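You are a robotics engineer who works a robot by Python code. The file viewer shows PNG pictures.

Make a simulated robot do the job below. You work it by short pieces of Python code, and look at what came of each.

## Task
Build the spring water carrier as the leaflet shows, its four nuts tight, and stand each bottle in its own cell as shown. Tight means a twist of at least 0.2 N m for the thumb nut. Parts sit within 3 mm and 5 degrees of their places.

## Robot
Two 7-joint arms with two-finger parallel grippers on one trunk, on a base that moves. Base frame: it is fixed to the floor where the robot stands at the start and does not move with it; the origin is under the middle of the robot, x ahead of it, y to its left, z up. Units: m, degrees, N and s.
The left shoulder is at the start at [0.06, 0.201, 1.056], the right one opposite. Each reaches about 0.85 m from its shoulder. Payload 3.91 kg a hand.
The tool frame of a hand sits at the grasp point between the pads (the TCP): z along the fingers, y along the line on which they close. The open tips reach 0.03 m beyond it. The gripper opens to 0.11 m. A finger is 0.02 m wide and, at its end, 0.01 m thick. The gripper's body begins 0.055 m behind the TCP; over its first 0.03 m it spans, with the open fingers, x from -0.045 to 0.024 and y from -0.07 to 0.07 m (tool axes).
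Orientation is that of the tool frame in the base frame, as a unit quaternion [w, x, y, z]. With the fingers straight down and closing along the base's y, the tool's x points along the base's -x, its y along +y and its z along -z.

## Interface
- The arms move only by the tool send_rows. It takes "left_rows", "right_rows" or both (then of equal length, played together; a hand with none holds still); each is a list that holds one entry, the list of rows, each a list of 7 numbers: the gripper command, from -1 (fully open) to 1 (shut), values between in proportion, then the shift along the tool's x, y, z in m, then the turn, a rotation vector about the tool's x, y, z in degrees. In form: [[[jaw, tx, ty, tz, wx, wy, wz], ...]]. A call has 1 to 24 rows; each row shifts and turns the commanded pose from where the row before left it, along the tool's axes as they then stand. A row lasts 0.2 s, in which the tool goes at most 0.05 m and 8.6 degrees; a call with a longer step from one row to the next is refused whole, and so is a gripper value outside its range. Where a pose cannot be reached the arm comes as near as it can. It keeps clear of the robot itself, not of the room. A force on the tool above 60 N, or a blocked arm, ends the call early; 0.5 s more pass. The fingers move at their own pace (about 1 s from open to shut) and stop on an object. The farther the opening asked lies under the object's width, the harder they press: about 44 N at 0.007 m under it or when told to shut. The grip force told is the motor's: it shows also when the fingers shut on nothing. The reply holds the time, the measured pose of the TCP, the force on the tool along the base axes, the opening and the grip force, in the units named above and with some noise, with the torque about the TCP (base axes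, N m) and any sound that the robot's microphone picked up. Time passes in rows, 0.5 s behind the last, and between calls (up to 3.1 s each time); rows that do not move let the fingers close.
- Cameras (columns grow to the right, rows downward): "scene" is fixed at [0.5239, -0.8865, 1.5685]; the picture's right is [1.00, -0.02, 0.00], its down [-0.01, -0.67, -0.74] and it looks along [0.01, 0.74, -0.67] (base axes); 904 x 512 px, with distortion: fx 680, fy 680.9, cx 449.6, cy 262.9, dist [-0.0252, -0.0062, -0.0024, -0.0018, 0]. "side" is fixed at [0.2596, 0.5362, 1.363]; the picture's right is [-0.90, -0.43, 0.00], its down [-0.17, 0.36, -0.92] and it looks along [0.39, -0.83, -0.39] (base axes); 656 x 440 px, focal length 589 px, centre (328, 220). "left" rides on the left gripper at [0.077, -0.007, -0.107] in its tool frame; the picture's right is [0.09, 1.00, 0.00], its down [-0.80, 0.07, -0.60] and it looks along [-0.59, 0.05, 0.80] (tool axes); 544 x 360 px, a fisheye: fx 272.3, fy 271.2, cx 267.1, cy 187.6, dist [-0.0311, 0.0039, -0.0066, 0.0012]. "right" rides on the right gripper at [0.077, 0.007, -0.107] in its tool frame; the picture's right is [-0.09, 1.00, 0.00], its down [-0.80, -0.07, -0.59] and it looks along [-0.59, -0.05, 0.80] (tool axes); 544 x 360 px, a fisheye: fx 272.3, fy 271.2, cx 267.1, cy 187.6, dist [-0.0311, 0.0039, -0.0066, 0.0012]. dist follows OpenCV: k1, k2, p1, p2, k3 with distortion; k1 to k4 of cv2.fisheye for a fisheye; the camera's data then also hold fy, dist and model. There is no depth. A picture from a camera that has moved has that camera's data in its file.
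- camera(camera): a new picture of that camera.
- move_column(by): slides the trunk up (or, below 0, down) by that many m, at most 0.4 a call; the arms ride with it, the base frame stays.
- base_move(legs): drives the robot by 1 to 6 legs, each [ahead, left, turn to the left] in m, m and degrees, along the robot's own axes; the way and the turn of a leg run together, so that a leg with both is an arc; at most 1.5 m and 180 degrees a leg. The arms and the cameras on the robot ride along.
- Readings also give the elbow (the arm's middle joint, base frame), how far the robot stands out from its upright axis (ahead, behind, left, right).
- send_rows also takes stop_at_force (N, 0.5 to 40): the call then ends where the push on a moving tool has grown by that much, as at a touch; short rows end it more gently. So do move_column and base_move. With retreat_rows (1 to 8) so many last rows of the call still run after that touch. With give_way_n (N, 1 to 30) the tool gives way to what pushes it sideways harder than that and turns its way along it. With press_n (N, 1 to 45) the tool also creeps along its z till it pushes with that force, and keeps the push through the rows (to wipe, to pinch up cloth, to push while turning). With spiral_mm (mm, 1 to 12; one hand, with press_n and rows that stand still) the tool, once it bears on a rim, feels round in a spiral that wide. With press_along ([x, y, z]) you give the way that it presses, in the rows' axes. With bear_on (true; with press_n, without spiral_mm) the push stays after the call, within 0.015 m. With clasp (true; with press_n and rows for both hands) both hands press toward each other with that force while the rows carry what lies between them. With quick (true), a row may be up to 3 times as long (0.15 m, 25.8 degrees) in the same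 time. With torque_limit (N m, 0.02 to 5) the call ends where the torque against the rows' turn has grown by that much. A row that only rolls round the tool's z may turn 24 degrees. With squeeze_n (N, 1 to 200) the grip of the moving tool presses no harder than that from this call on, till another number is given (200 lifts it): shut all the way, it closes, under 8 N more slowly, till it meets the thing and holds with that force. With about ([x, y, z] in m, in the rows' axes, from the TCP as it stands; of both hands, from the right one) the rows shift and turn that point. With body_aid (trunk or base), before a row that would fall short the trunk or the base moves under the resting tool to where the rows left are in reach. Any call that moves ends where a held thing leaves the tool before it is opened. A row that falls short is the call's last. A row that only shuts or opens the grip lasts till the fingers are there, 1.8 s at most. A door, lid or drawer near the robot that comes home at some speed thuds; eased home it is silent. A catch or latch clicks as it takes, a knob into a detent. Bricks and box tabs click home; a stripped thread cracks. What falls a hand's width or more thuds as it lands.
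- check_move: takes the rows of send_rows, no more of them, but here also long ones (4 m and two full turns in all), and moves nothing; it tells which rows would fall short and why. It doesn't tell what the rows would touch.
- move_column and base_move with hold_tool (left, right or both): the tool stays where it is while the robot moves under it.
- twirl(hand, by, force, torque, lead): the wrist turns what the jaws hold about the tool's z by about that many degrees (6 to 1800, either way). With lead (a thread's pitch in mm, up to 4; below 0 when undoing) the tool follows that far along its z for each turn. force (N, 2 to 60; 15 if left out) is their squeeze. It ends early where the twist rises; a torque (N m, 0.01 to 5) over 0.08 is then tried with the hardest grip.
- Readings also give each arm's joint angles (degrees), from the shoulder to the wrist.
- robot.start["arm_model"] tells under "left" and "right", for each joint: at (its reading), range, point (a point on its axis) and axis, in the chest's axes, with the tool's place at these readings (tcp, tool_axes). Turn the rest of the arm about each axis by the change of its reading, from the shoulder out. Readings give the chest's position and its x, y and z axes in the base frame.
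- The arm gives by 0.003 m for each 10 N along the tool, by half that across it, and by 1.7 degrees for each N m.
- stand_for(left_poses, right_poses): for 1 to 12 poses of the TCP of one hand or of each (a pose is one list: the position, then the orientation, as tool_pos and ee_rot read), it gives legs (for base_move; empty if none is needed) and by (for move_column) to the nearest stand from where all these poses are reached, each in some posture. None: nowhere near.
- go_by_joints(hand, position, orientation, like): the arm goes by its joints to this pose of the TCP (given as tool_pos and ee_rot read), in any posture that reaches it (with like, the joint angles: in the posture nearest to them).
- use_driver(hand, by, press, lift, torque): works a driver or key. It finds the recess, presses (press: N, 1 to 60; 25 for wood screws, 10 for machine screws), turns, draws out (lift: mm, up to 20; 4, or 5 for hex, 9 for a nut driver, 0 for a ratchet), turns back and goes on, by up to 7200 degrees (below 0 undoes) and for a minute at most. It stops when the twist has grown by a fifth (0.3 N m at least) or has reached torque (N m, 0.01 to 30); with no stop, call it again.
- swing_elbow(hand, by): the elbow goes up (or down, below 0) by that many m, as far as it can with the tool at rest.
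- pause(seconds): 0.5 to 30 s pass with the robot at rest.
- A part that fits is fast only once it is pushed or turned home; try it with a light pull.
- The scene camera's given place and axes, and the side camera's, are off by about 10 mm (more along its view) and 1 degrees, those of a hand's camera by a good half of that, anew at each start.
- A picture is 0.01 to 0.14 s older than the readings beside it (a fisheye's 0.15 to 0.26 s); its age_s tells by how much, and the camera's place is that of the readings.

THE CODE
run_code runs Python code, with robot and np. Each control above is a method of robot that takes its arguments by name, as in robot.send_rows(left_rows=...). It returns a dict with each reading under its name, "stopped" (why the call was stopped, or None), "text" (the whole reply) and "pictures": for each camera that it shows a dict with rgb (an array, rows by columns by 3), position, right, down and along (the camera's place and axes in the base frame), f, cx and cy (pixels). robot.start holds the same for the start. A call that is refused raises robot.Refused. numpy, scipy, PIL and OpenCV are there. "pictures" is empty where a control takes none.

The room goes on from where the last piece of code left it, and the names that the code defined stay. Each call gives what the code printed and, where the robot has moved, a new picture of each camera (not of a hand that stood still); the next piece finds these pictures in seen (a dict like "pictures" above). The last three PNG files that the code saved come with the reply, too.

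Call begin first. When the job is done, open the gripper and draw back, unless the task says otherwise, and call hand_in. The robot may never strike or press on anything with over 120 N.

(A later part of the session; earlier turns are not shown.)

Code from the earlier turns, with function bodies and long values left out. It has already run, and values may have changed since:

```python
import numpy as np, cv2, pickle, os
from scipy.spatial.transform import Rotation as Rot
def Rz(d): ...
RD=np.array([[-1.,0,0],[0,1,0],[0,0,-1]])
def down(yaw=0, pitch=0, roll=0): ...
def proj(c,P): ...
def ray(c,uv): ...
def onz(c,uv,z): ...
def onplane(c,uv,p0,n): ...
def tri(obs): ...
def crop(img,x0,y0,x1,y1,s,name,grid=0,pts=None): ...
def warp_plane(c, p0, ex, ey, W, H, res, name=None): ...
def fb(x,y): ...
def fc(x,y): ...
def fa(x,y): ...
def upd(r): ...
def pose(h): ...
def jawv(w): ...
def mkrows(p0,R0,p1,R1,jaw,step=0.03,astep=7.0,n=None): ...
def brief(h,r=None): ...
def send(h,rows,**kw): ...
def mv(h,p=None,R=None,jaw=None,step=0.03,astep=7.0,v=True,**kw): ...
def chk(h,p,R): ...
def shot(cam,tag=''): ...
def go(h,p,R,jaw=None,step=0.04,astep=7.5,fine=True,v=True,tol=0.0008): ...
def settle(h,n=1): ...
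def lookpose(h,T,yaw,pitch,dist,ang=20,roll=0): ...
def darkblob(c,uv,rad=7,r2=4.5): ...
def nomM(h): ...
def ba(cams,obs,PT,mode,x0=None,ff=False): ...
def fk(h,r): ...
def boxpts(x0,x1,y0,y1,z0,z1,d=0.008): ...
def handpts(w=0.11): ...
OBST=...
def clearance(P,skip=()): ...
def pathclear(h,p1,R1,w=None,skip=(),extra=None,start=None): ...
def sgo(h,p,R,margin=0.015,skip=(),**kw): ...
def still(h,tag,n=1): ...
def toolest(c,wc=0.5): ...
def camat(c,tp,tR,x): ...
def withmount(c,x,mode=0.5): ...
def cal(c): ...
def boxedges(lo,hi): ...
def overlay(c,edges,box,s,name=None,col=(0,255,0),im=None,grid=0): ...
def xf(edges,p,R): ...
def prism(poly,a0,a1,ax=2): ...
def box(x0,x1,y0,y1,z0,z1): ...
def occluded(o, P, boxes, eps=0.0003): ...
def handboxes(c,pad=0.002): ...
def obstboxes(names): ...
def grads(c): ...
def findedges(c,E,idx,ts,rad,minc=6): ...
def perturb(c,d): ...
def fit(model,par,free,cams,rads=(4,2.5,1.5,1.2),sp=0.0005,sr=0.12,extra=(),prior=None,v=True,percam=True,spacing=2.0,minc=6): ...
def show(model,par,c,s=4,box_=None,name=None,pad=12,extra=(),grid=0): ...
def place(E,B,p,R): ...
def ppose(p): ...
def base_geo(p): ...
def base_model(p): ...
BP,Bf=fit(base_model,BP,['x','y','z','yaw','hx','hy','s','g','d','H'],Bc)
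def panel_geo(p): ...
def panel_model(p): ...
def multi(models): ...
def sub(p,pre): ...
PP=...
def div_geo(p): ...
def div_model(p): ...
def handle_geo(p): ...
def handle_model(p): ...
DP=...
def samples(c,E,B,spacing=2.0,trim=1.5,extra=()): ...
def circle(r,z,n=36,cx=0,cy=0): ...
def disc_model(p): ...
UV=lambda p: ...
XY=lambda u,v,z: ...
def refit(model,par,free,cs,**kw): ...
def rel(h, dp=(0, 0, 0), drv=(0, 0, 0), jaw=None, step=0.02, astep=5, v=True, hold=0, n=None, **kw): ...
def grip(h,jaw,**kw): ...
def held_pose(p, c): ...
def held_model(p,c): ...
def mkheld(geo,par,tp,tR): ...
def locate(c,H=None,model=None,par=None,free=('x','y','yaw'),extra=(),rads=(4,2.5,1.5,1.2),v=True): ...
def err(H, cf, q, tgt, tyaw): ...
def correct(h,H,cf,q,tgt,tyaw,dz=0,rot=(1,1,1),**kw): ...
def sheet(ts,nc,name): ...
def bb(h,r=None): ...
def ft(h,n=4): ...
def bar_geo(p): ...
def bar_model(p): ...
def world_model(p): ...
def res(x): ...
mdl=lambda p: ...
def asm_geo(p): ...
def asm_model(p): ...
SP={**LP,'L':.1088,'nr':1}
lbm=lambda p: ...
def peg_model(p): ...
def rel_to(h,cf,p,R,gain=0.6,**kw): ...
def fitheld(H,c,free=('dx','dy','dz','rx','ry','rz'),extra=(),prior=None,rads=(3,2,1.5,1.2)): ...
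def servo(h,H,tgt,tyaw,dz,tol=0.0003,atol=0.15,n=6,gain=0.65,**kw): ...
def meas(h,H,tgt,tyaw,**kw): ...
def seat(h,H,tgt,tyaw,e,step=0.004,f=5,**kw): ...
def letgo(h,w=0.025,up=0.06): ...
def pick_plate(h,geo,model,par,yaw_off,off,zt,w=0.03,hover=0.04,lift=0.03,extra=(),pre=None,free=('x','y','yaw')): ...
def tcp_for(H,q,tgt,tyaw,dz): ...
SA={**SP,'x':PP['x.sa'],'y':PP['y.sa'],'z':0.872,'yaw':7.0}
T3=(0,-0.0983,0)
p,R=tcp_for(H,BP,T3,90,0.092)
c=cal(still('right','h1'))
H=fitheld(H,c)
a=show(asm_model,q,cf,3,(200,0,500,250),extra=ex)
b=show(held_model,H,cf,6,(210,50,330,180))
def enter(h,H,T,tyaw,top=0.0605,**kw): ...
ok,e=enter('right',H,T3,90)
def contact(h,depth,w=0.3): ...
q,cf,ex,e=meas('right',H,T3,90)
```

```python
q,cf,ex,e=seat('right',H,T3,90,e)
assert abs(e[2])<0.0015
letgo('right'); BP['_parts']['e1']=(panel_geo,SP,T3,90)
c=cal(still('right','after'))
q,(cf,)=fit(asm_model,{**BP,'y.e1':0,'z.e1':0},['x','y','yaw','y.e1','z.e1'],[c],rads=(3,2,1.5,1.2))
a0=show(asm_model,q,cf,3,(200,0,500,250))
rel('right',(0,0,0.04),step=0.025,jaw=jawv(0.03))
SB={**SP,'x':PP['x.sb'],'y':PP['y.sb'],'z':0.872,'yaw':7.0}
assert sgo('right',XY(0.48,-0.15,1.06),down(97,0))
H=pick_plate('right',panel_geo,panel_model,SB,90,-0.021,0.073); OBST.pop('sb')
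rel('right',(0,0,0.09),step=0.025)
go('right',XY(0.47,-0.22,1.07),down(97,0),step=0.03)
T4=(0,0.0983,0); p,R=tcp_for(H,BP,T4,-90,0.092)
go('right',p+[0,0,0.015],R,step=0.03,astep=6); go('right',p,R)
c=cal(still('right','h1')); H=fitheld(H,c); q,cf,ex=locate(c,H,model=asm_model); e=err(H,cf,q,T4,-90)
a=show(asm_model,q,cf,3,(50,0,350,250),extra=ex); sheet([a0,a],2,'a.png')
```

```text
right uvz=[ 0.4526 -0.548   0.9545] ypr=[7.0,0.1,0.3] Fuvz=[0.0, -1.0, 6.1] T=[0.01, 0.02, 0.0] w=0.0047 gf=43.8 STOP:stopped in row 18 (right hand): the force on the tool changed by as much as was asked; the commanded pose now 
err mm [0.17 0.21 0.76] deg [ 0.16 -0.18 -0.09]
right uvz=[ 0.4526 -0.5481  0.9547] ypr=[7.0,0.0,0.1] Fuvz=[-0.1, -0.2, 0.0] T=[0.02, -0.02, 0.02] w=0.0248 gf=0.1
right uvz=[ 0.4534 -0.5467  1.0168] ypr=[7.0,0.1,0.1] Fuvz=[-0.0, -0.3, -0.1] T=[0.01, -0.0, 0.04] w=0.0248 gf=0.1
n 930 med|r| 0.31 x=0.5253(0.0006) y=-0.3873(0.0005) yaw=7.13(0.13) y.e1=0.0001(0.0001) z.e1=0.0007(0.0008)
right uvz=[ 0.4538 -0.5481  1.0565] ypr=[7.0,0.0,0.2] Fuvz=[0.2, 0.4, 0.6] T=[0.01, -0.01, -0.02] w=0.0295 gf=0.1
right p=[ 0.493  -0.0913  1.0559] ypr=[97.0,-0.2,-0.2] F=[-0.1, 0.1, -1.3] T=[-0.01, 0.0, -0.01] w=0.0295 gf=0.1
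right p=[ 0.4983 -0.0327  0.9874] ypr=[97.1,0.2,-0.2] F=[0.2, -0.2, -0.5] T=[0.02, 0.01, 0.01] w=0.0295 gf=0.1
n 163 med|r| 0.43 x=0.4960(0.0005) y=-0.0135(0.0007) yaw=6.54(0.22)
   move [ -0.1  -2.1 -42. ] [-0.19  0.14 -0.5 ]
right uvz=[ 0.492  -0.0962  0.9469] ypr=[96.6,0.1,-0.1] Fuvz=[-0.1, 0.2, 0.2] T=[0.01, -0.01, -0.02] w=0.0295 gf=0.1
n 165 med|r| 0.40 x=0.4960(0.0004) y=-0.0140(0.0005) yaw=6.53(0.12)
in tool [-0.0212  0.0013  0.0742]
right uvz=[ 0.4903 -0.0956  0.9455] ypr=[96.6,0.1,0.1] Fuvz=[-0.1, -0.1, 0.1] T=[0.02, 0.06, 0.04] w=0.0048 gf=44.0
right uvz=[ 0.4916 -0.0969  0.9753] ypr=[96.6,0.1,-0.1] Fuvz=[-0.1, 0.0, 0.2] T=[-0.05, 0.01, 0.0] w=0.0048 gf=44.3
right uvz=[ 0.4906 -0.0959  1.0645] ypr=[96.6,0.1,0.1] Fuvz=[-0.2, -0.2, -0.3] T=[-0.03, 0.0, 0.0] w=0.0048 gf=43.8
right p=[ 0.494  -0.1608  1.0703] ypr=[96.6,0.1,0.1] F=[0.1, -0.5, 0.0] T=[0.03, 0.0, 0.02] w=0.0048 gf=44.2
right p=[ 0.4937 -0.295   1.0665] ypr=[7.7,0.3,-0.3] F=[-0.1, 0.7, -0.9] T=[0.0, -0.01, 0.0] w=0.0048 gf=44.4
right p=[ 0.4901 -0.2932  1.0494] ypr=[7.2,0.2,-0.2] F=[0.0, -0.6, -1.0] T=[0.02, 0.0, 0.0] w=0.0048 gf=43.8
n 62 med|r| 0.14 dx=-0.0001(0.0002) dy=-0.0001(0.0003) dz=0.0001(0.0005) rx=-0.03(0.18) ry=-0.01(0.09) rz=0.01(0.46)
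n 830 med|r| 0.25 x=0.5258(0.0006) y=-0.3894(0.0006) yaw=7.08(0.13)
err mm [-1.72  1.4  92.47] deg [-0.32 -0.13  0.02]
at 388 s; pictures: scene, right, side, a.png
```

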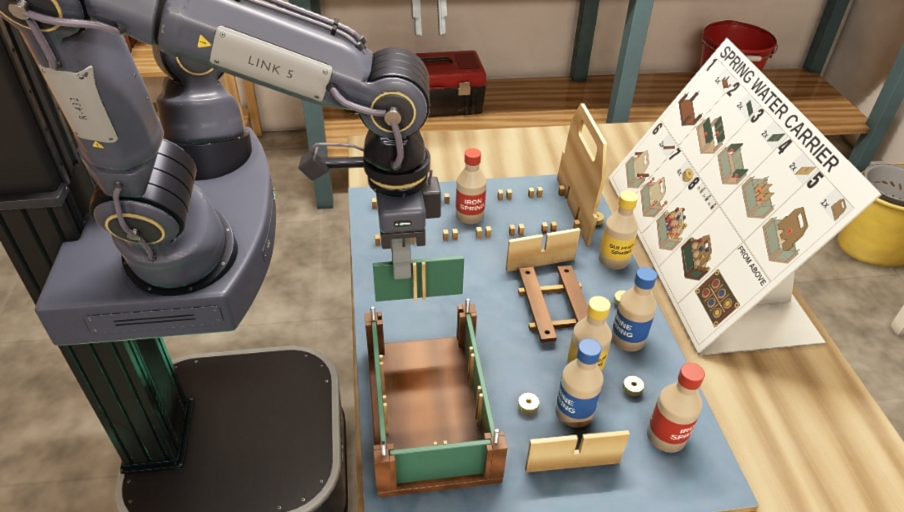

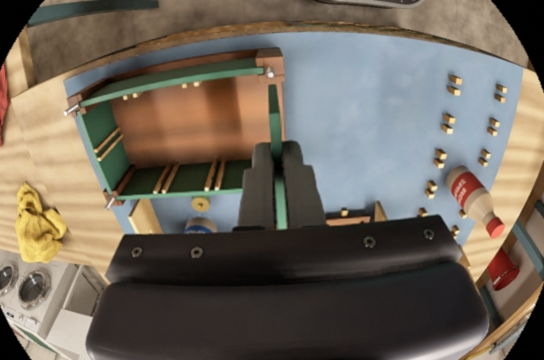

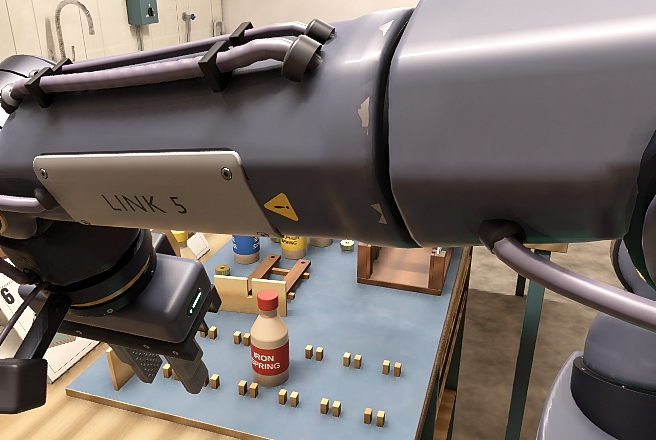

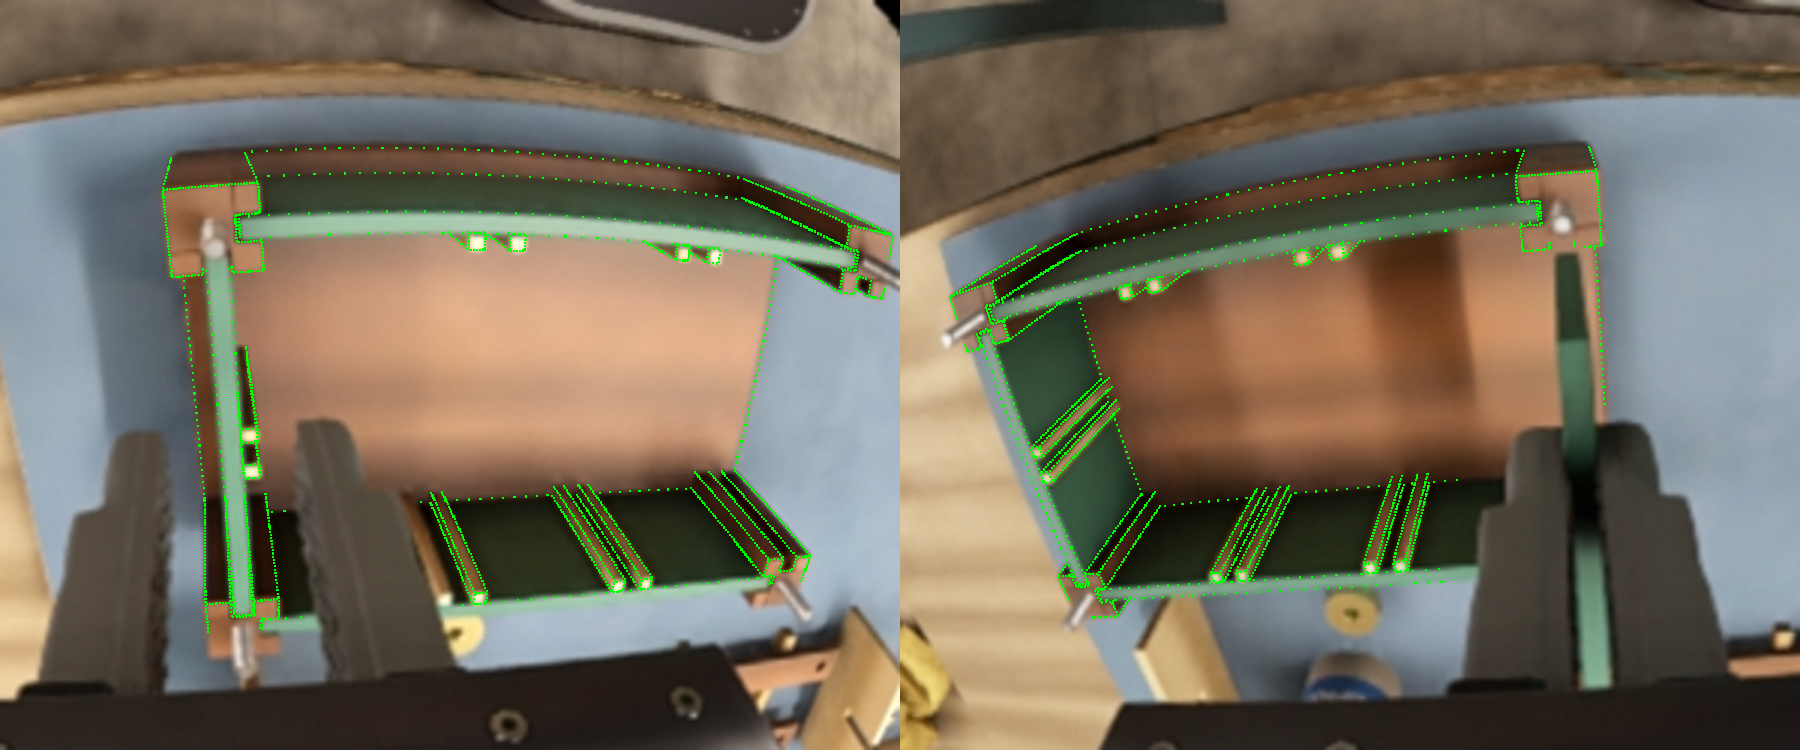

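```python
def enter(h,H,T,tyaw,top=0.0605,depth=0.072,**kw):
    q,cf,ex,e=servo(h,H,T,tyaw,top+0.003,tol=0.00035,atol=0.2,**kw)
    r=rel(h,(0,0,-0.008),step=0.001,stop_at_force=3,hold=2)
    ok=not r['stopped']
    if not ok:
        rel(h,(0,0,-0.0015),hold=2); F,T_=contact(h,depth)
        if F[2]<1:
            r=rel(h,(0,0,-0.004),step=0.001,stop_at_force=3,hold=2); ok=not r['stopped']
    q,cf,ex,e=meas(h,H,T,tyaw,**kw); return ok,e
ok,e=enter('right',H,T4,-90)
if ok: q,cf,ex,e=seat('right',H,T4,-90,e)
```

```text
err mm [-1.75  1.42 92.46] deg [-0.32 -0.12  0.03]
err mm [-0.56  1.5  63.96] deg [-0.19 -0.09  0.03]
err mm [-0.48  0.28 63.77] deg [-0.23 -0.08  0.02]
err mm [-0.5   0.31 63.74] deg [-0.23 -0.08  0.02]
err mm [-0.03 -0.12 63.58] deg [-0.26 -0.08  0.02]
right uvz=[ 0.453  -0.3523  1.0128] ypr=[7.1,0.1,-0.0] Fuvz=[0.1, 2.0, 0.3] T=[0.12, -0.01, -0.03] w=0.0048 gf=44.1
err mm [-0.35  0.1  55.2 ] deg [ 0.07  0.   -0.13]
right uvz=[ 0.4531 -0.3523  0.9572] ypr=[7.2,0.1,-0.1] Fuvz=[-0.5, 1.0, -0.4] T=[-0.02, 0.03, 0.0] w=0.0048 gf=43.8 STOP:stopped in row 16 (right hand): the force on the tool changed by as much as was asked; the commanded pose now 
err mm [ 0.49 -0.66 -0.14] deg [-0.17 -0.03 -0.08]
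at 402 s; pictures: scene, right, side
```

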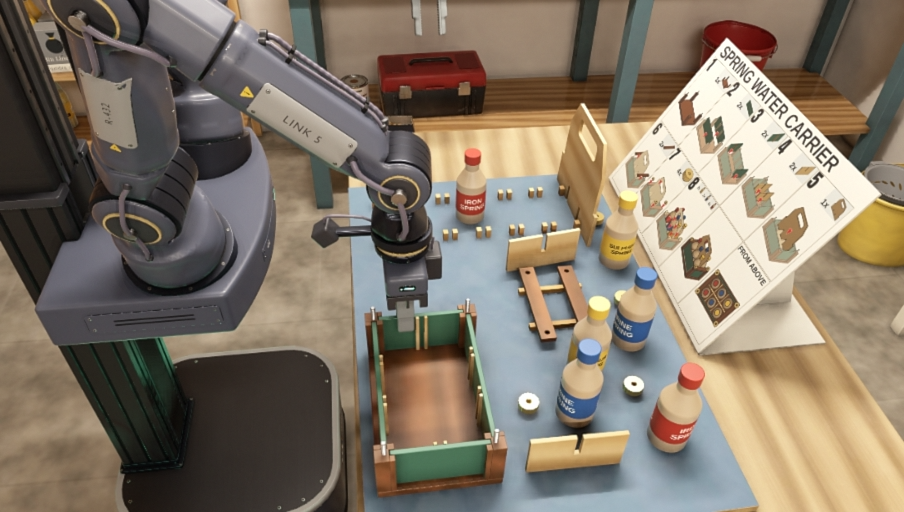

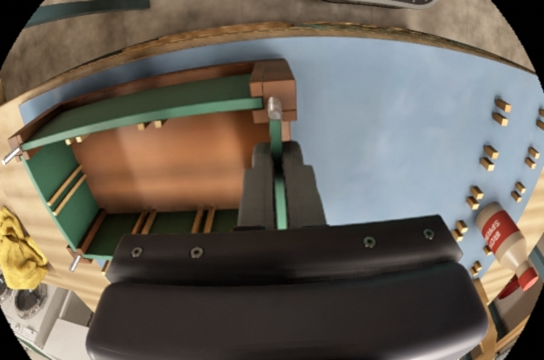

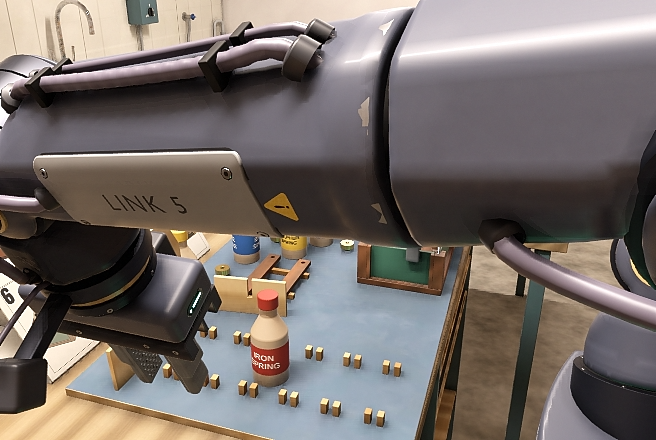

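```python
letgo('right'); BP['_parts']['e2']=(panel_geo,SP,T4,-90)
VS=[cal(still('right','after'))]
for p,y in ((XY(0.47,-0.42,1.01),7),(XY(0.49,-0.48,1.01),7)):
    sgo('right',p,down(y,0),jaw=jawv(0.06)); VS.append(cal(still('right','after')))
fr=['x.w1','y.w1','x.w2','y.w2','x.e1','y.e1','x.e2','y.e2','z.w1','z.w2','z.e1','z.e2']
q,cfs=fit(asm_model,{**BP,**{k:0 for k in fr}},['x','y','yaw']+fr,VS,rads=(3,2,1.5,1.2))
BP.update({k:q[k] for k in fr if k[0]!='z'})
a0=show(asm_model,q,cfs[1],3,(120,0,440,250))
rel('right',(0,0,0.05),step=0.025,jaw=jawv(0.03))
D1={**sub(DP,'d1'),'H':0.06,'T':0.0057}
assert sgo('right',XY(0.62,-0.22,1.06),down(14,0))
H=pick_plate('right',div_geo,div_model,D1,-90,0.022,0.072); OBST.pop('div1')
rel('right',(0,0,0.10),step=0.025)
T5=((BP['x.w1']+BP['x.w2'])/2,-0.0299+(BP['y.w1']+BP['y.w2'])/2,0); Y5=90+np.degrees((BP['y.w2']-BP['y.w1'])/0.11); print(T5,Y5)
p,R=tcp_for(H,BP,T5,Y5,0.092)
go('right',XY(0.52,-0.26,1.075),R,step=0.03)
go('right',p+[0,0,0.02],R,step=0.03,astep=6); go('right',p,R)
c=cal(still('right','h1')); H=fitheld(H,c); q,cf,ex=locate(c,H,model=asm_model); e=err(H,cf,q,T5,Y5)
a=show(asm_model,q,cf,3,(150,0,450,250),extra=ex); sheet([a0,a,show(held_model,H,cf,6,(210,50,330,180))],2,'a.png')
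```

```text
right uvz=[ 0.4532 -0.3522  0.9567] ypr=[7.2,-0.0,-0.1] Fuvz=[-0.1, 0.3, -0.1] T=[-0.01, 0.0, 0.02] w=0.0246 gf=0.0
right uvz=[ 0.4526 -0.3521  1.0173] ypr=[7.2,-0.0,-0.1] Fuvz=[-0.0, 0.1, -0.1] T=[0.01, -0.03, 0.0] w=0.0246 gf=0.1
NOT CLEAR (0.014, 'base') [ 0.518 -0.36   1.01 ]
NOT CLEAR (0.014, 'base') [ 0.545 -0.417  1.01 ]
n 3087 med|r| 0.20 x=0.5250(0.0003) y=-0.3889(0.0003) yaw=7.11(0.07) x.w1=0.0004(0.0001) y.w1=0.0000(0.0002) x.w2=-0.0006(0.0004) y.w2=-0.0006(0.0003) x.e1=0.0006(0.0013) y.e1=-0.0003(0.0025) x.e2=-0.0063(0.0012) y.e2=-0.0000(0.0001) z.w1=-0.0002(0.0005) z.w2=0.0003(0.0005) z.e1=-0.0005(0.0024) z.e2=0.0128(0.0022)
right uvz=[ 0.4531 -0.3523  1.068 ] ypr=[7.2,-0.0,-0.1] Fuvz=[-0.5, -0.6, 0.2] T=[-0.03, -0.02, -0.01] w=0.0295 gf=0.1
right p=[ 0.642  -0.1411  1.0615] ypr=[14.2,-0.1,-0.1] F=[0.6, 0.3, -0.2] T=[-0.04, 0.02, 0.01] w=0.0295 gf=0.1
right p=[ 0.6751 -0.1242  0.9836] ypr=[14.2,-0.1,-0.1] F=[0.1, 0.2, 0.0] T=[0.05, 0.01, 0.01] w=0.0295 gf=0.1
n 152 med|r| 0.23 x=0.6943(0.0006) y=-0.1169(0.0005) yaw=104.86(0.19)
   move [ -1.1   1.4 -39.4] [ 0.11 -0.11  0.61]
right uvz=[ 0.6523 -0.2036  0.9436] ypr=[14.8,0.1,0.1] Fuvz=[-0.1, -0.1, -0.1] T=[-0.02, 0.02, -0.01] w=0.0295 gf=0.1
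n 148 med|r| 0.26 x=0.6941(0.0004) y=-0.1168(0.0004) yaw=104.83(0.12)
in tool [-0.0221 -0.0003  0.071 ]
right uvz=[ 0.6522 -0.204   0.9437] ypr=[14.8,0.0,0.1] Fuvz=[-0.2, -0.1, 0.1] T=[-0.03, 0.01, -0.03] w=0.0047 gf=43.9
right uvz=[ 0.6524 -0.2037  0.9739] ypr=[14.8,0.1,0.1] Fuvz=[-0.1, -0.1, 0.4] T=[0.02, 0.04, 0.0] w=0.0047 gf=44.0
right uvz=[ 0.6528 -0.203   1.0747] ypr=[14.8,0.0,0.1] Fuvz=[0.9, 0.2, 0.0] T=[-0.0, -0.01, -0.02] w=0.0047 gf=44.5
(np.float64(-0.0001265921706859727), np.float64(-0.030189825168409668), 0) 89.6523652364305
right p=[ 0.5472 -0.1945  1.0739] ypr=[6.9,0.1,-0.2] F=[0.0, -0.6, -0.3] T=[0.0, 0.01, -0.01] w=0.0047 gf=44.2
right p=[ 0.5057 -0.4226  1.0661] ypr=[6.9,0.2,-0.1] F=[0.4, 0.2, -0.6] T=[0.02, -0.02, 0.01] w=0.0047 gf=43.9
right p=[ 0.5064 -0.4191  1.0464] ypr=[6.8,0.1,0.6] F=[-0.2, 0.5, -0.6] T=[0.0, -0.02, 0.03] w=0.0047 gf=44.0
n 88 med|r| 0.31 dx=-0.0000(0.0002) dy=-0.0002(0.0003) dz=-0.0000(0.0004) rx=-0.05(0.19) ry=-0.01(0.09) rz=-0.14(0.42)
n 919 med|r| 0.29 x=0.5254(0.0005) y=-0.3878(0.0006) yaw=7.04(0.13)
err mm [ 0.27  1.31 92.45] deg [ 0.52 -0.08 -0.08]
at 427 s; pictures: scene, right, side, a.png
```

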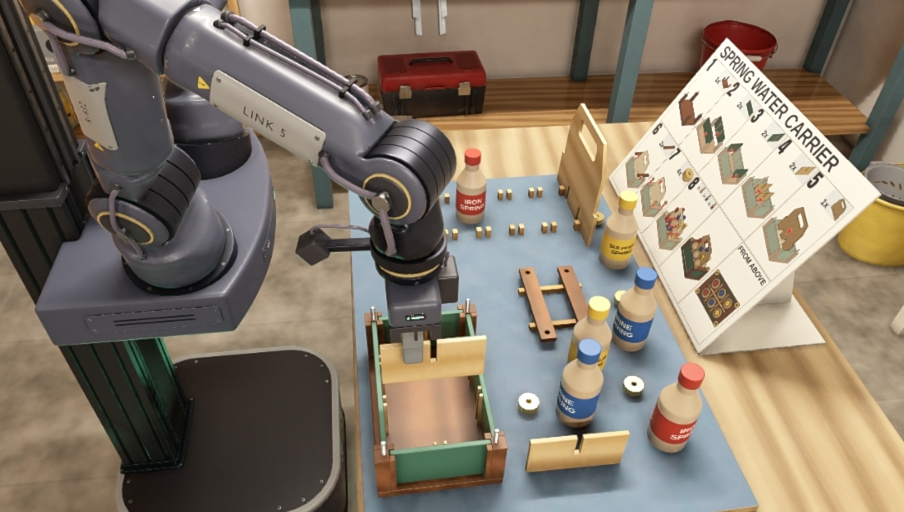

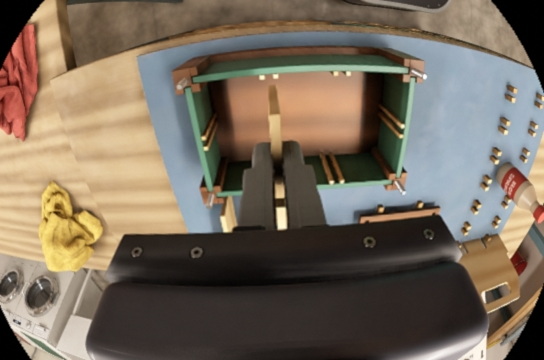

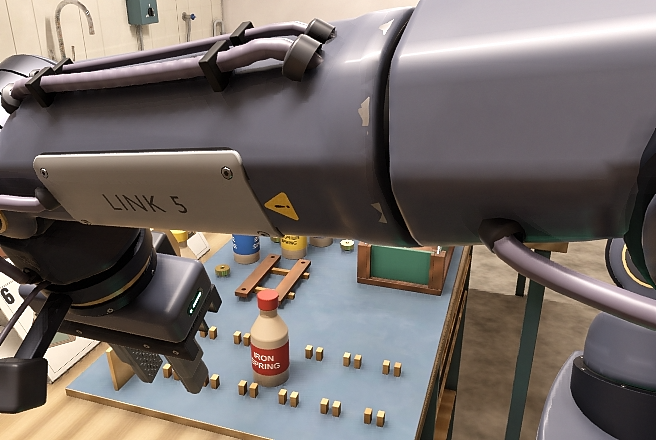

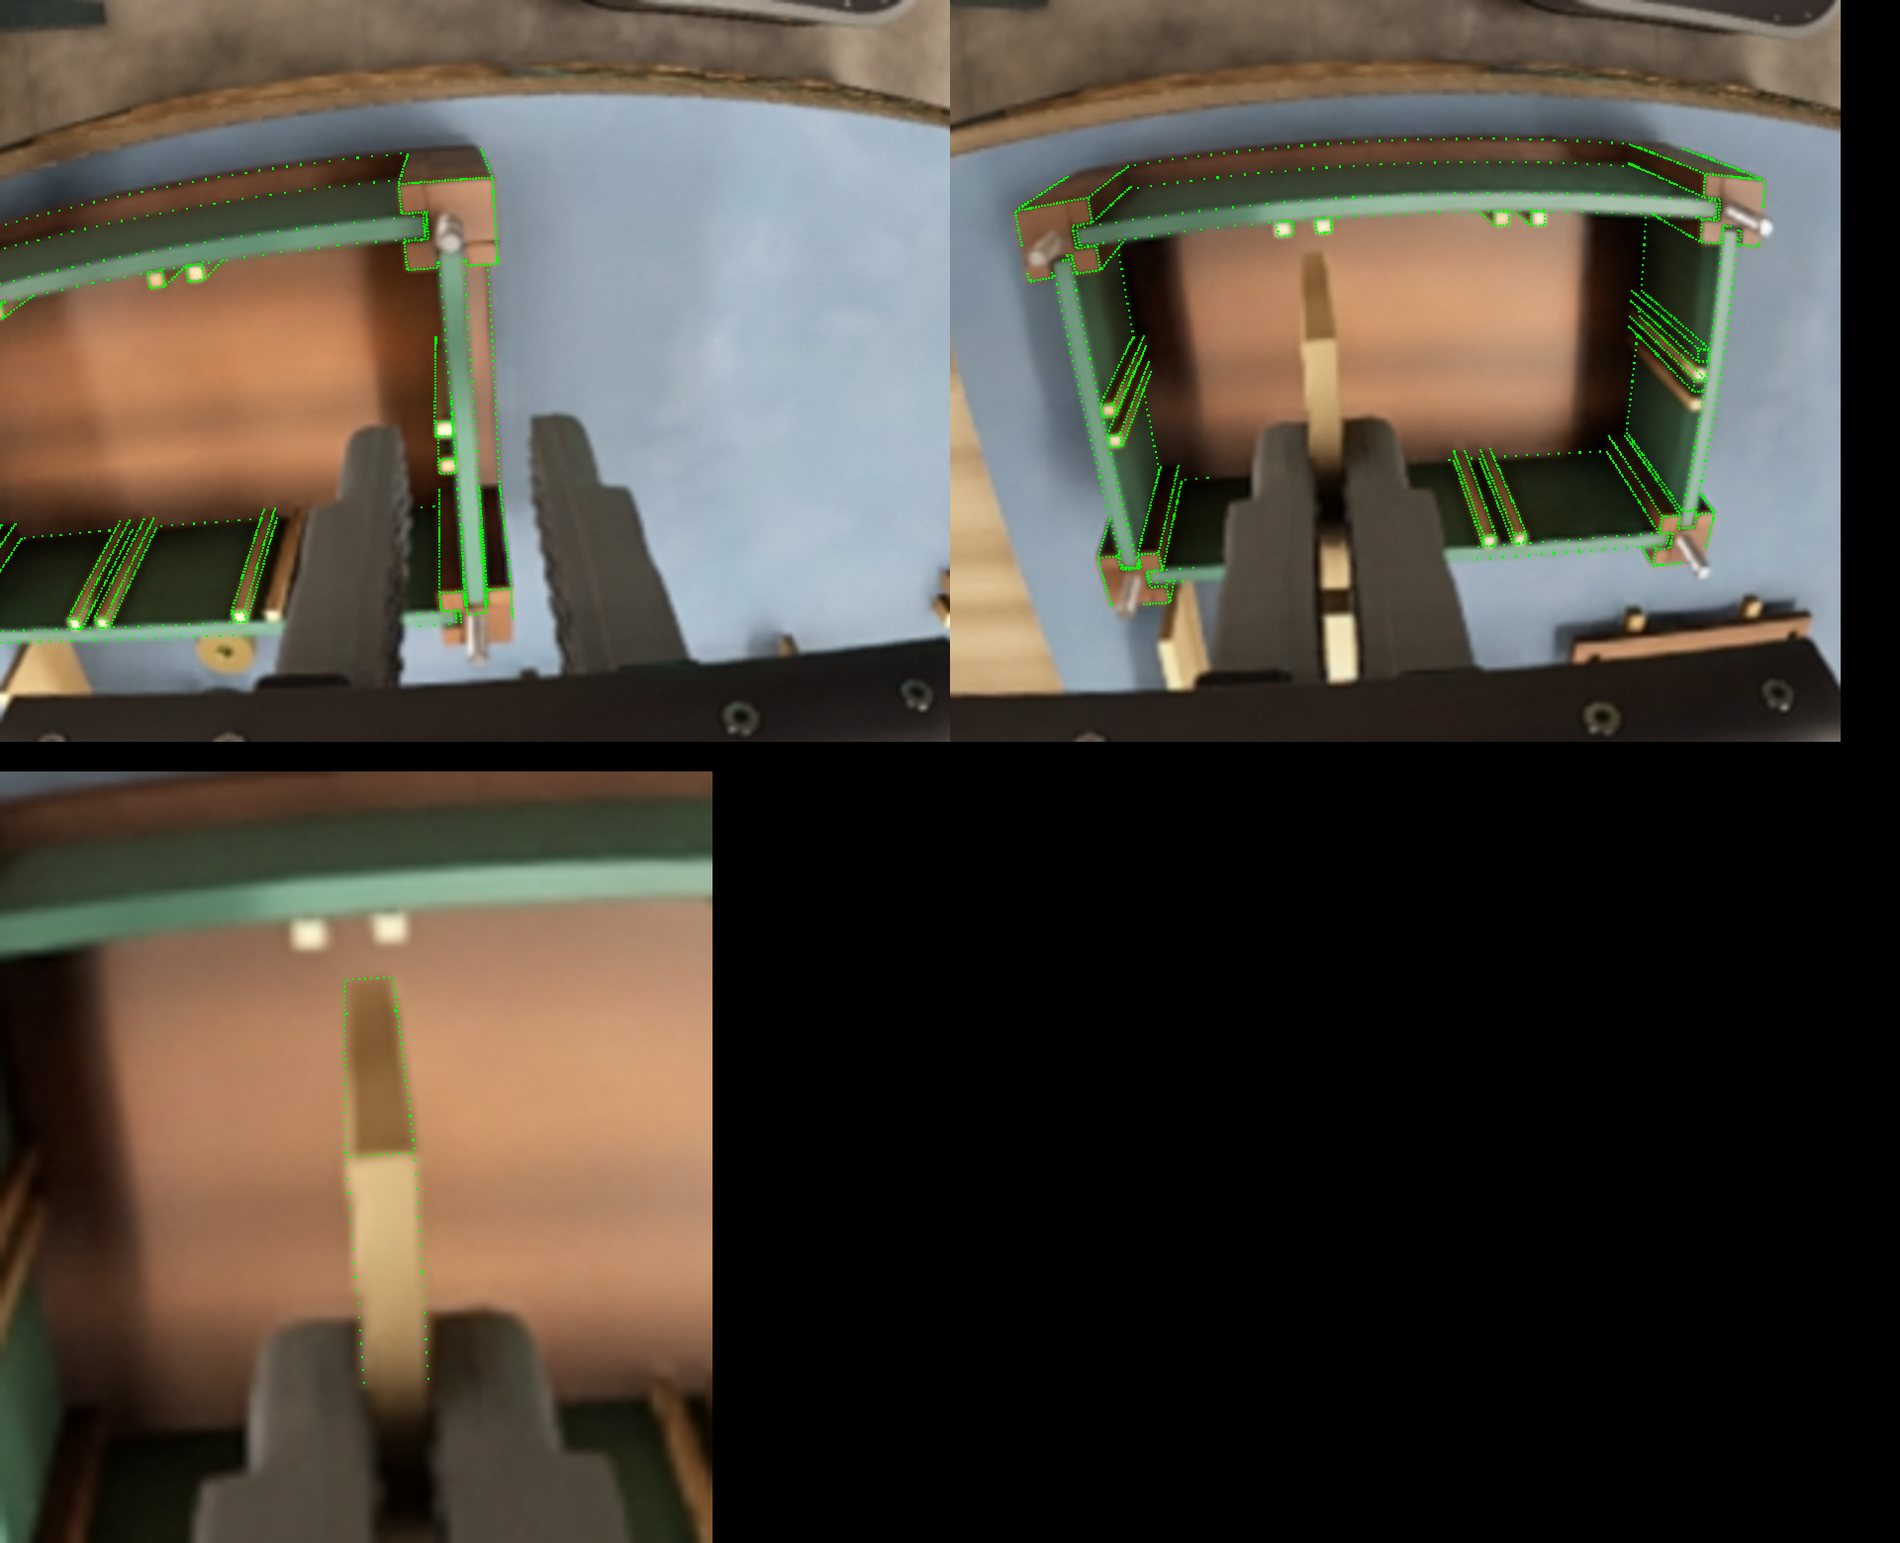

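```python
for k in fr: BP[k]=0
q,cfs=fit(asm_model,dict(BP),['x','y','yaw']+fr,[VS[0],c],rads=(3,2,1.5,1.2),extra=ex)
q,cfs=fit(asm_model,dict(BP),['x','y','yaw']+fr[:8],[VS[0],c],rads=(3,2,1.5,1.2),extra=ex)
BP.update({k:q[k] for k in fr[:8]})
T5=((BP['x.w1']+BP['x.w2'])/2,-0.0299+(BP['y.w1']+BP['y.w2'])/2,0); Y5=90+np.degrees((BP['y.w2']-BP['y.w1'])/0.11); print(T5,Y5)
ok,e=enter('right',H,T5,Y5,top=0.060)
if ok: q,cf,ex,e=seat('right',H,T5,Y5,e)
```

```text
n 1760 med|r| 0.21 x=0.5252(0.0004) y=-0.3885(0.0004) yaw=7.14(0.09) x.w1=0.0002(0.0002) y.w1=0.0002(0.0002) x.w2=-0.0007(0.0003) y.w2=-0.0007(0.0001) x.e1=-0.0001(0.0005) y.e1=0.0005(0.0003) x.e2=0.0002(0.0003) y.e2=-0.0002(0.0001) z.w1=0.0005(0.0007) z.w2=0.0004(0.0004) z.e1=0.0003(0.0007) z.e2=-0.0001(0.0005)
n 1757 med|r| 0.22 x=0.5252(0.0004) y=-0.3885(0.0004) yaw=7.13(0.09) x.w1=0.0002(0.0001) y.w1=0.0002(0.0002) x.w2=-0.0006(0.0002) y.w2=-0.0007(0.0001) x.e1=0.0000(0.0003) y.e1=0.0004(0.0002) x.e2=0.0001(0.0002) y.e2=-0.0002(0.0001)
(np.float64(-0.00017430347374021118), np.float64(-0.03014669215574949), 0) 89.55462042993454
err mm [ 0.31  1.52 91.91] deg [ 0.49 -0.11 -0.04]
err mm [-0.7   0.75 62.57] deg [-0.   -0.   -0.51]
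err mm [-0.68  0.68 62.68] deg [ 0.01  0.04 -0.02]
err mm [ 0.43 -0.   63.04] deg [ 0.04  0.06 -0.02]
err mm [ 0.42  0.01 63.06] deg [ 0.04  0.07 -0.02]
err mm [ 0.42  0.02 63.06] deg [ 0.04  0.07 -0.03]
right uvz=[ 0.4516 -0.4801  1.009 ] ypr=[6.8,-0.0,0.0] Fuvz=[-0.0, -0.1, -0.6] T=[0.03, 0.02, 0.0] w=0.0047 gf=44.3
err mm [ 0.07 -0.4  54.82] deg [ 0.04  0.06 -0.03]
right uvz=[ 0.4516 -0.4787  0.955 ] ypr=[6.9,0.1,-0.0] Fuvz=[-0.0, -0.4, 0.1] T=[-0.02, 0.02, 0.02] w=0.0047 gf=44.4 STOP:stopped in row 16 (right hand): the force on the tool changed by as much as was asked; the commanded pose now 
err mm [ 0.5  -0.05  0.58] deg [0.06 0.02 0.03]
at 442 s; pictures: scene, right, side
```

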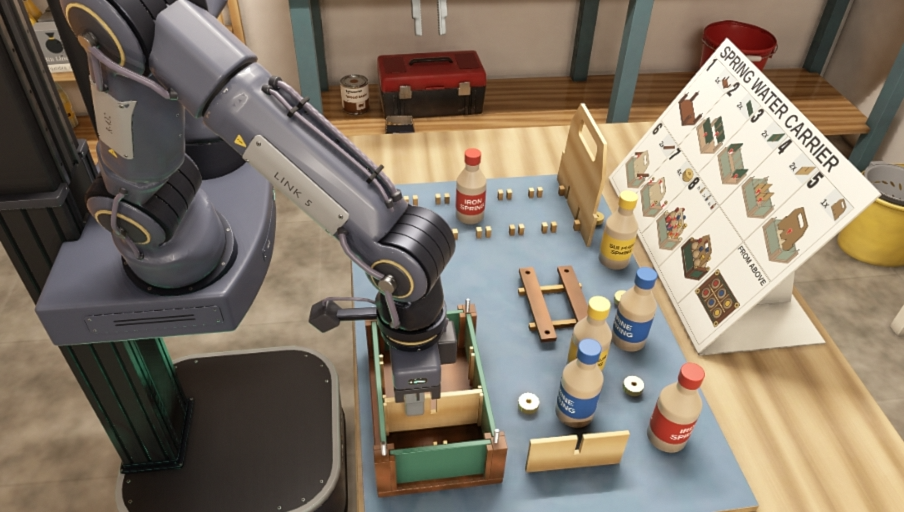

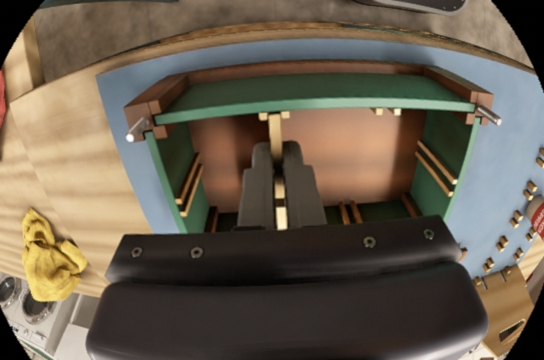

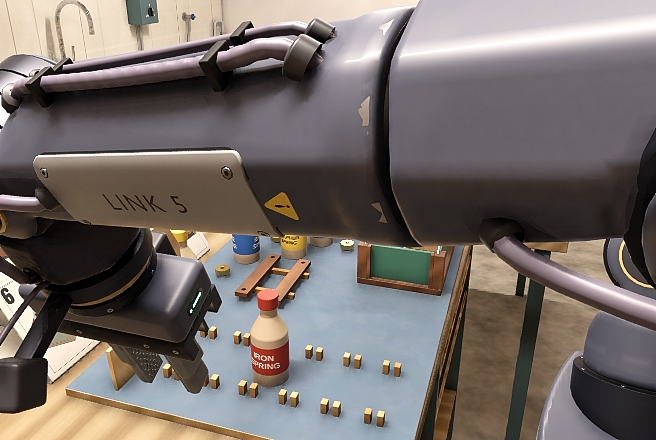

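```python
letgo('right'); BP['_parts']['d1']=(div_geo,D1,(0.0003,T5[1],0),Y5)
rel('right',(0,0,0.04),step=0.025,jaw=jawv(0.03))
D2={**sub(DP,'d2'),'H':0.06,'T':0.0057}
assert sgo('right',XY(0.60,-0.545,1.05),down(6,0))
print(clearance(XY(0.608,-0.5465,0.947)+handpts(0.03)@down(5.7).T,skip=('div2',)))
H=pick_plate('right',div_geo,div_model,D2,-90,0.022,0.075); OBST.pop('div2')
rel('right',(0,0,0.10),step=0.025)
T6=(0.0002,0.0299+(BP['y.w1']+BP['y.w2'])/2,0)
p,R=tcp_for(H,BP,T6,Y5,0.092)
go('right',XY(0.47,-0.50,1.075),R,step=0.03)
go('right',p+[0,0,0.02],R,step=0.03,astep=6); go('right',p,R)
c=cal(still('right','h1')); H=fitheld(H,c); q,cf,ex=locate(c,H,model=asm_model); e=err(H,cf,q,T6,Y5)
a=show(asm_model,q,cf,3,(100,0,400,250),extra=ex); sheet([a,show(held_model,H,cf,6,(210,50,330,180))],2,'a.png')
```

```text
right uvz=[ 0.4515 -0.4789  0.9553] ypr=[6.8,0.0,0.1] Fuvz=[-0.2, -0.1, 0.1] T=[0.03, -0.0, -0.01] w=0.0245 gf=0.0
right uvz=[ 0.4504 -0.4791  1.015 ] ypr=[6.8,0.0,0.1] Fuvz=[-0.1, 0.4, 0.4] T=[-0.0, -0.01, -0.03] w=0.0245 gf=0.1
right uvz=[ 0.4516 -0.4789  1.0566] ypr=[6.8,0.0,0.1] Fuvz=[0.4, 0.1, 0.3] T=[0.03, -0.01, 0.02] w=0.0296 gf=0.0
right p=[ 0.6617 -0.4687  1.0491] ypr=[6.4,0.1,0.2] F=[-0.4, -0.1, -0.6] T=[-0.01, -0.03, -0.03] w=0.0296 gf=0.2
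(0.005, 'blue2c')
right p=[ 0.671  -0.4693  0.9871] ypr=[5.4,-0.1,-0.3] F=[0.3, 0.1, 0.1] T=[0.03, -0.03, -0.04] w=0.0296 gf=0.0
n 161 med|r| 0.28 x=0.6923(0.0006) y=-0.4658(0.0005) yaw=95.83(0.18)
   move [ -0.8   0.9 -40.1] [ 0.34 -0.11  0.4 ]
right uvz=[ 0.6069 -0.5459  0.947 ] ypr=[5.4,-0.1,-0.3] Fuvz=[0.4, 0.1, 0.5] T=[0.01, -0.0, 0.02] w=0.0296 gf=0.1
n 193 med|r| 0.29 x=0.6921(0.0005) y=-0.4659(0.0004) yaw=95.90(0.12)
in tool [-0.0227  0.0004  0.0751]
right uvz=[ 0.6072 -0.546   0.9465] ypr=[5.4,-0.1,-0.2] Fuvz=[0.0, -0.4, 0.0] T=[-0.01, 0.0, 0.0] w=0.0047 gf=44.1
right uvz=[ 0.6077 -0.5458  0.9767] ypr=[5.4,-0.1,-0.2] Fuvz=[0.3, 0.2, -0.3] T=[-0.01, -0.02, -0.01] w=0.0047 gf=44.0
right uvz=[ 0.6088 -0.5465  1.076 ] ypr=[5.4,-0.2,-0.2] Fuvz=[-0.3, -0.4, -0.7] T=[-0.01, 0.03, 0.01] w=0.0047 gf=44.2
right p=[ 0.5269 -0.4402  1.076 ] ypr=[6.4,0.1,-0.2] F=[-0.6, 0.0, -0.4] T=[0.01, 0.02, -0.03] w=0.0047 gf=43.6
right p=[ 0.4984 -0.3599  1.0703] ypr=[6.0,0.1,-0.2] F=[0.0, -0.4, -0.1] T=[-0.01, 0.03, -0.02] w=0.0047 gf=43.6
right p=[ 0.4987 -0.3612  1.0512] ypr=[5.8,-0.4,-0.4] F=[-0.5, 1.1, -0.4] T=[0.0, 0.01, -0.03] w=0.0047 gf=44.2
n 86 med|r| 0.29 dx=0.0007(0.0002) dy=-0.0003(0.0003) dz=0.0002(0.0004) rx=-0.03(0.19) ry=0.01(0.09) rz=-0.41(0.45)
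n 1033 med|r| 0.27 x=0.5256(0.0005) y=-0.3886(0.0005) yaw=7.05(0.13)
err mm [-0.46  0.43 91.94] deg [ 0.04  0.23 -0.57]
at 463 s; pictures: scene, right, side, a.png
```

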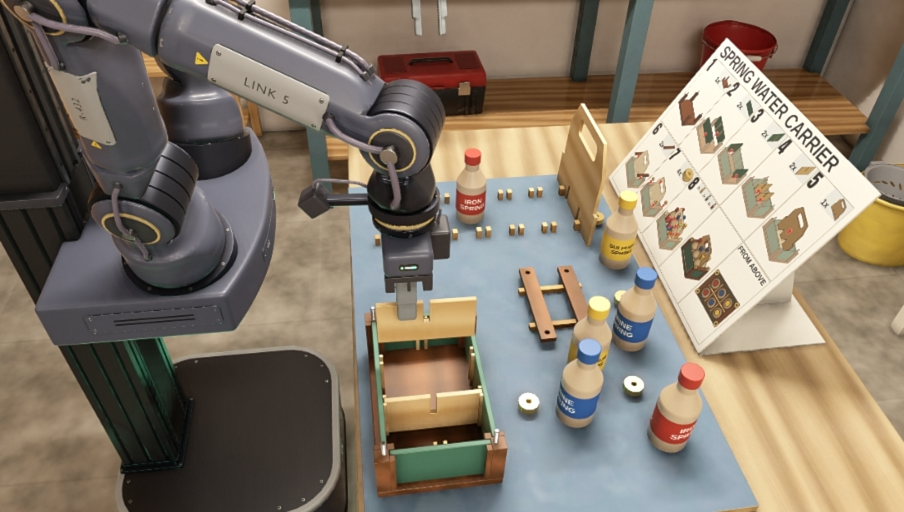

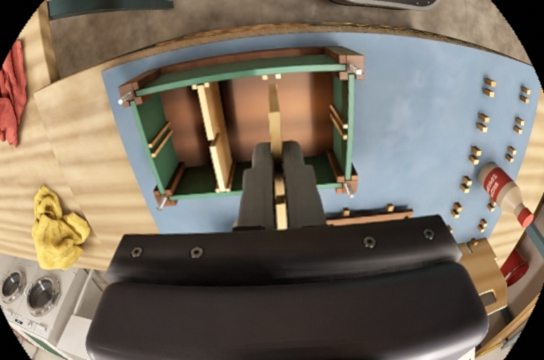

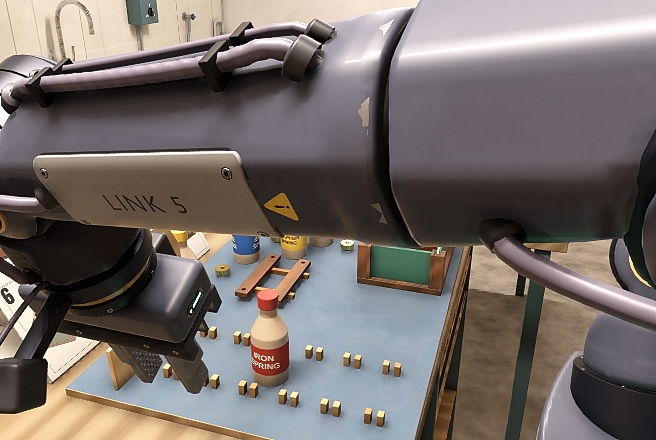

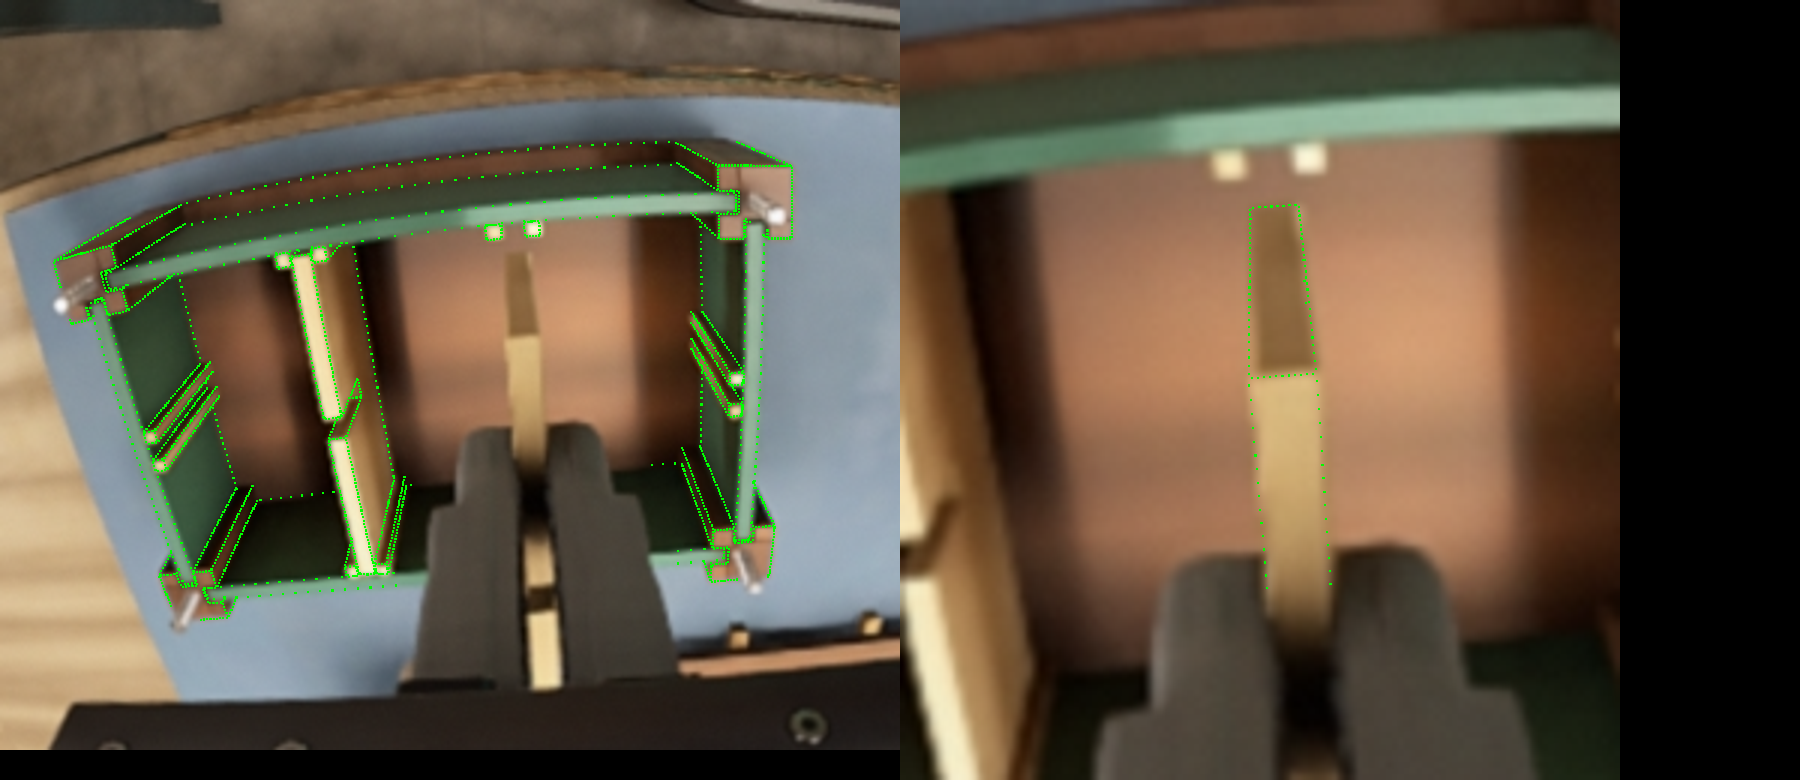

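```python
def snap(H):
    R=H['_R']; n=R[:,0]; t=np.array([0,np.sign(n[1]),0.]); dR=Rot.align_vectors([t],[n])[0].as_matrix()
    H={**H,'_R':dR@R,'dx':0,'ry':0,'rz':0}; H['_t']=H['_t']*[1,0,1]; return H
H=fitheld(snap(H),c)
ok,e=enter('right',H,T6,Y5,top=0.060,depth=0.075)
if ok: q,cf,ex,e=seat('right',H,T6,Y5,e)
```

```text
n 83 med|r| 0.33 dx=0.0001(0.0002) dy=-0.0002(0.0003) dz=0.0003(0.0004) rx=-0.07(0.19) ry=-0.00(0.10) rz=-0.17(0.44)
err mm [-0.46 -0.12 92.1 ] deg [-0.31  0.2  -0.89]
err mm [-0.63  0.73 63.88] deg [-0.26  0.29 -0.4 ]
err mm [-0.72 -0.33 63.2 ] deg [-0.27  0.3  -0.39]
err mm [-0.77 -0.18 63.37] deg [-0.28  0.33  0.11]
err mm [ 0.38  0.58 63.53] deg [-0.26  0.32  0.11]
err mm [ 0.26 -0.45 62.65] deg [-0.32  0.31  0.12]
right uvz=[ 0.4527 -0.4203  1.0132] ypr=[6.9,-0.6,-0.3] Fuvz=[0.4, 0.3, -0.1] T=[0.02, 0.03, 0.02] w=0.0047 gf=44.4
err mm [ 0.47 -0.38 54.65] deg [-0.31  0.39  0.12]
right uvz=[ 0.4517 -0.4203  0.9593] ypr=[7.0,-0.6,-0.3] Fuvz=[-0.7, 0.8, -0.1] T=[0.03, 0.01, 0.01] w=0.0047 gf=44.3 STOP:stopped in row 16 (right hand): the force on the tool changed by as much as was asked; the commanded pose now 
err mm [ 0.23 -0.67  0.09] deg [-0.29  0.36  0.14]
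at 478 s; pictures: scene, right, side
```

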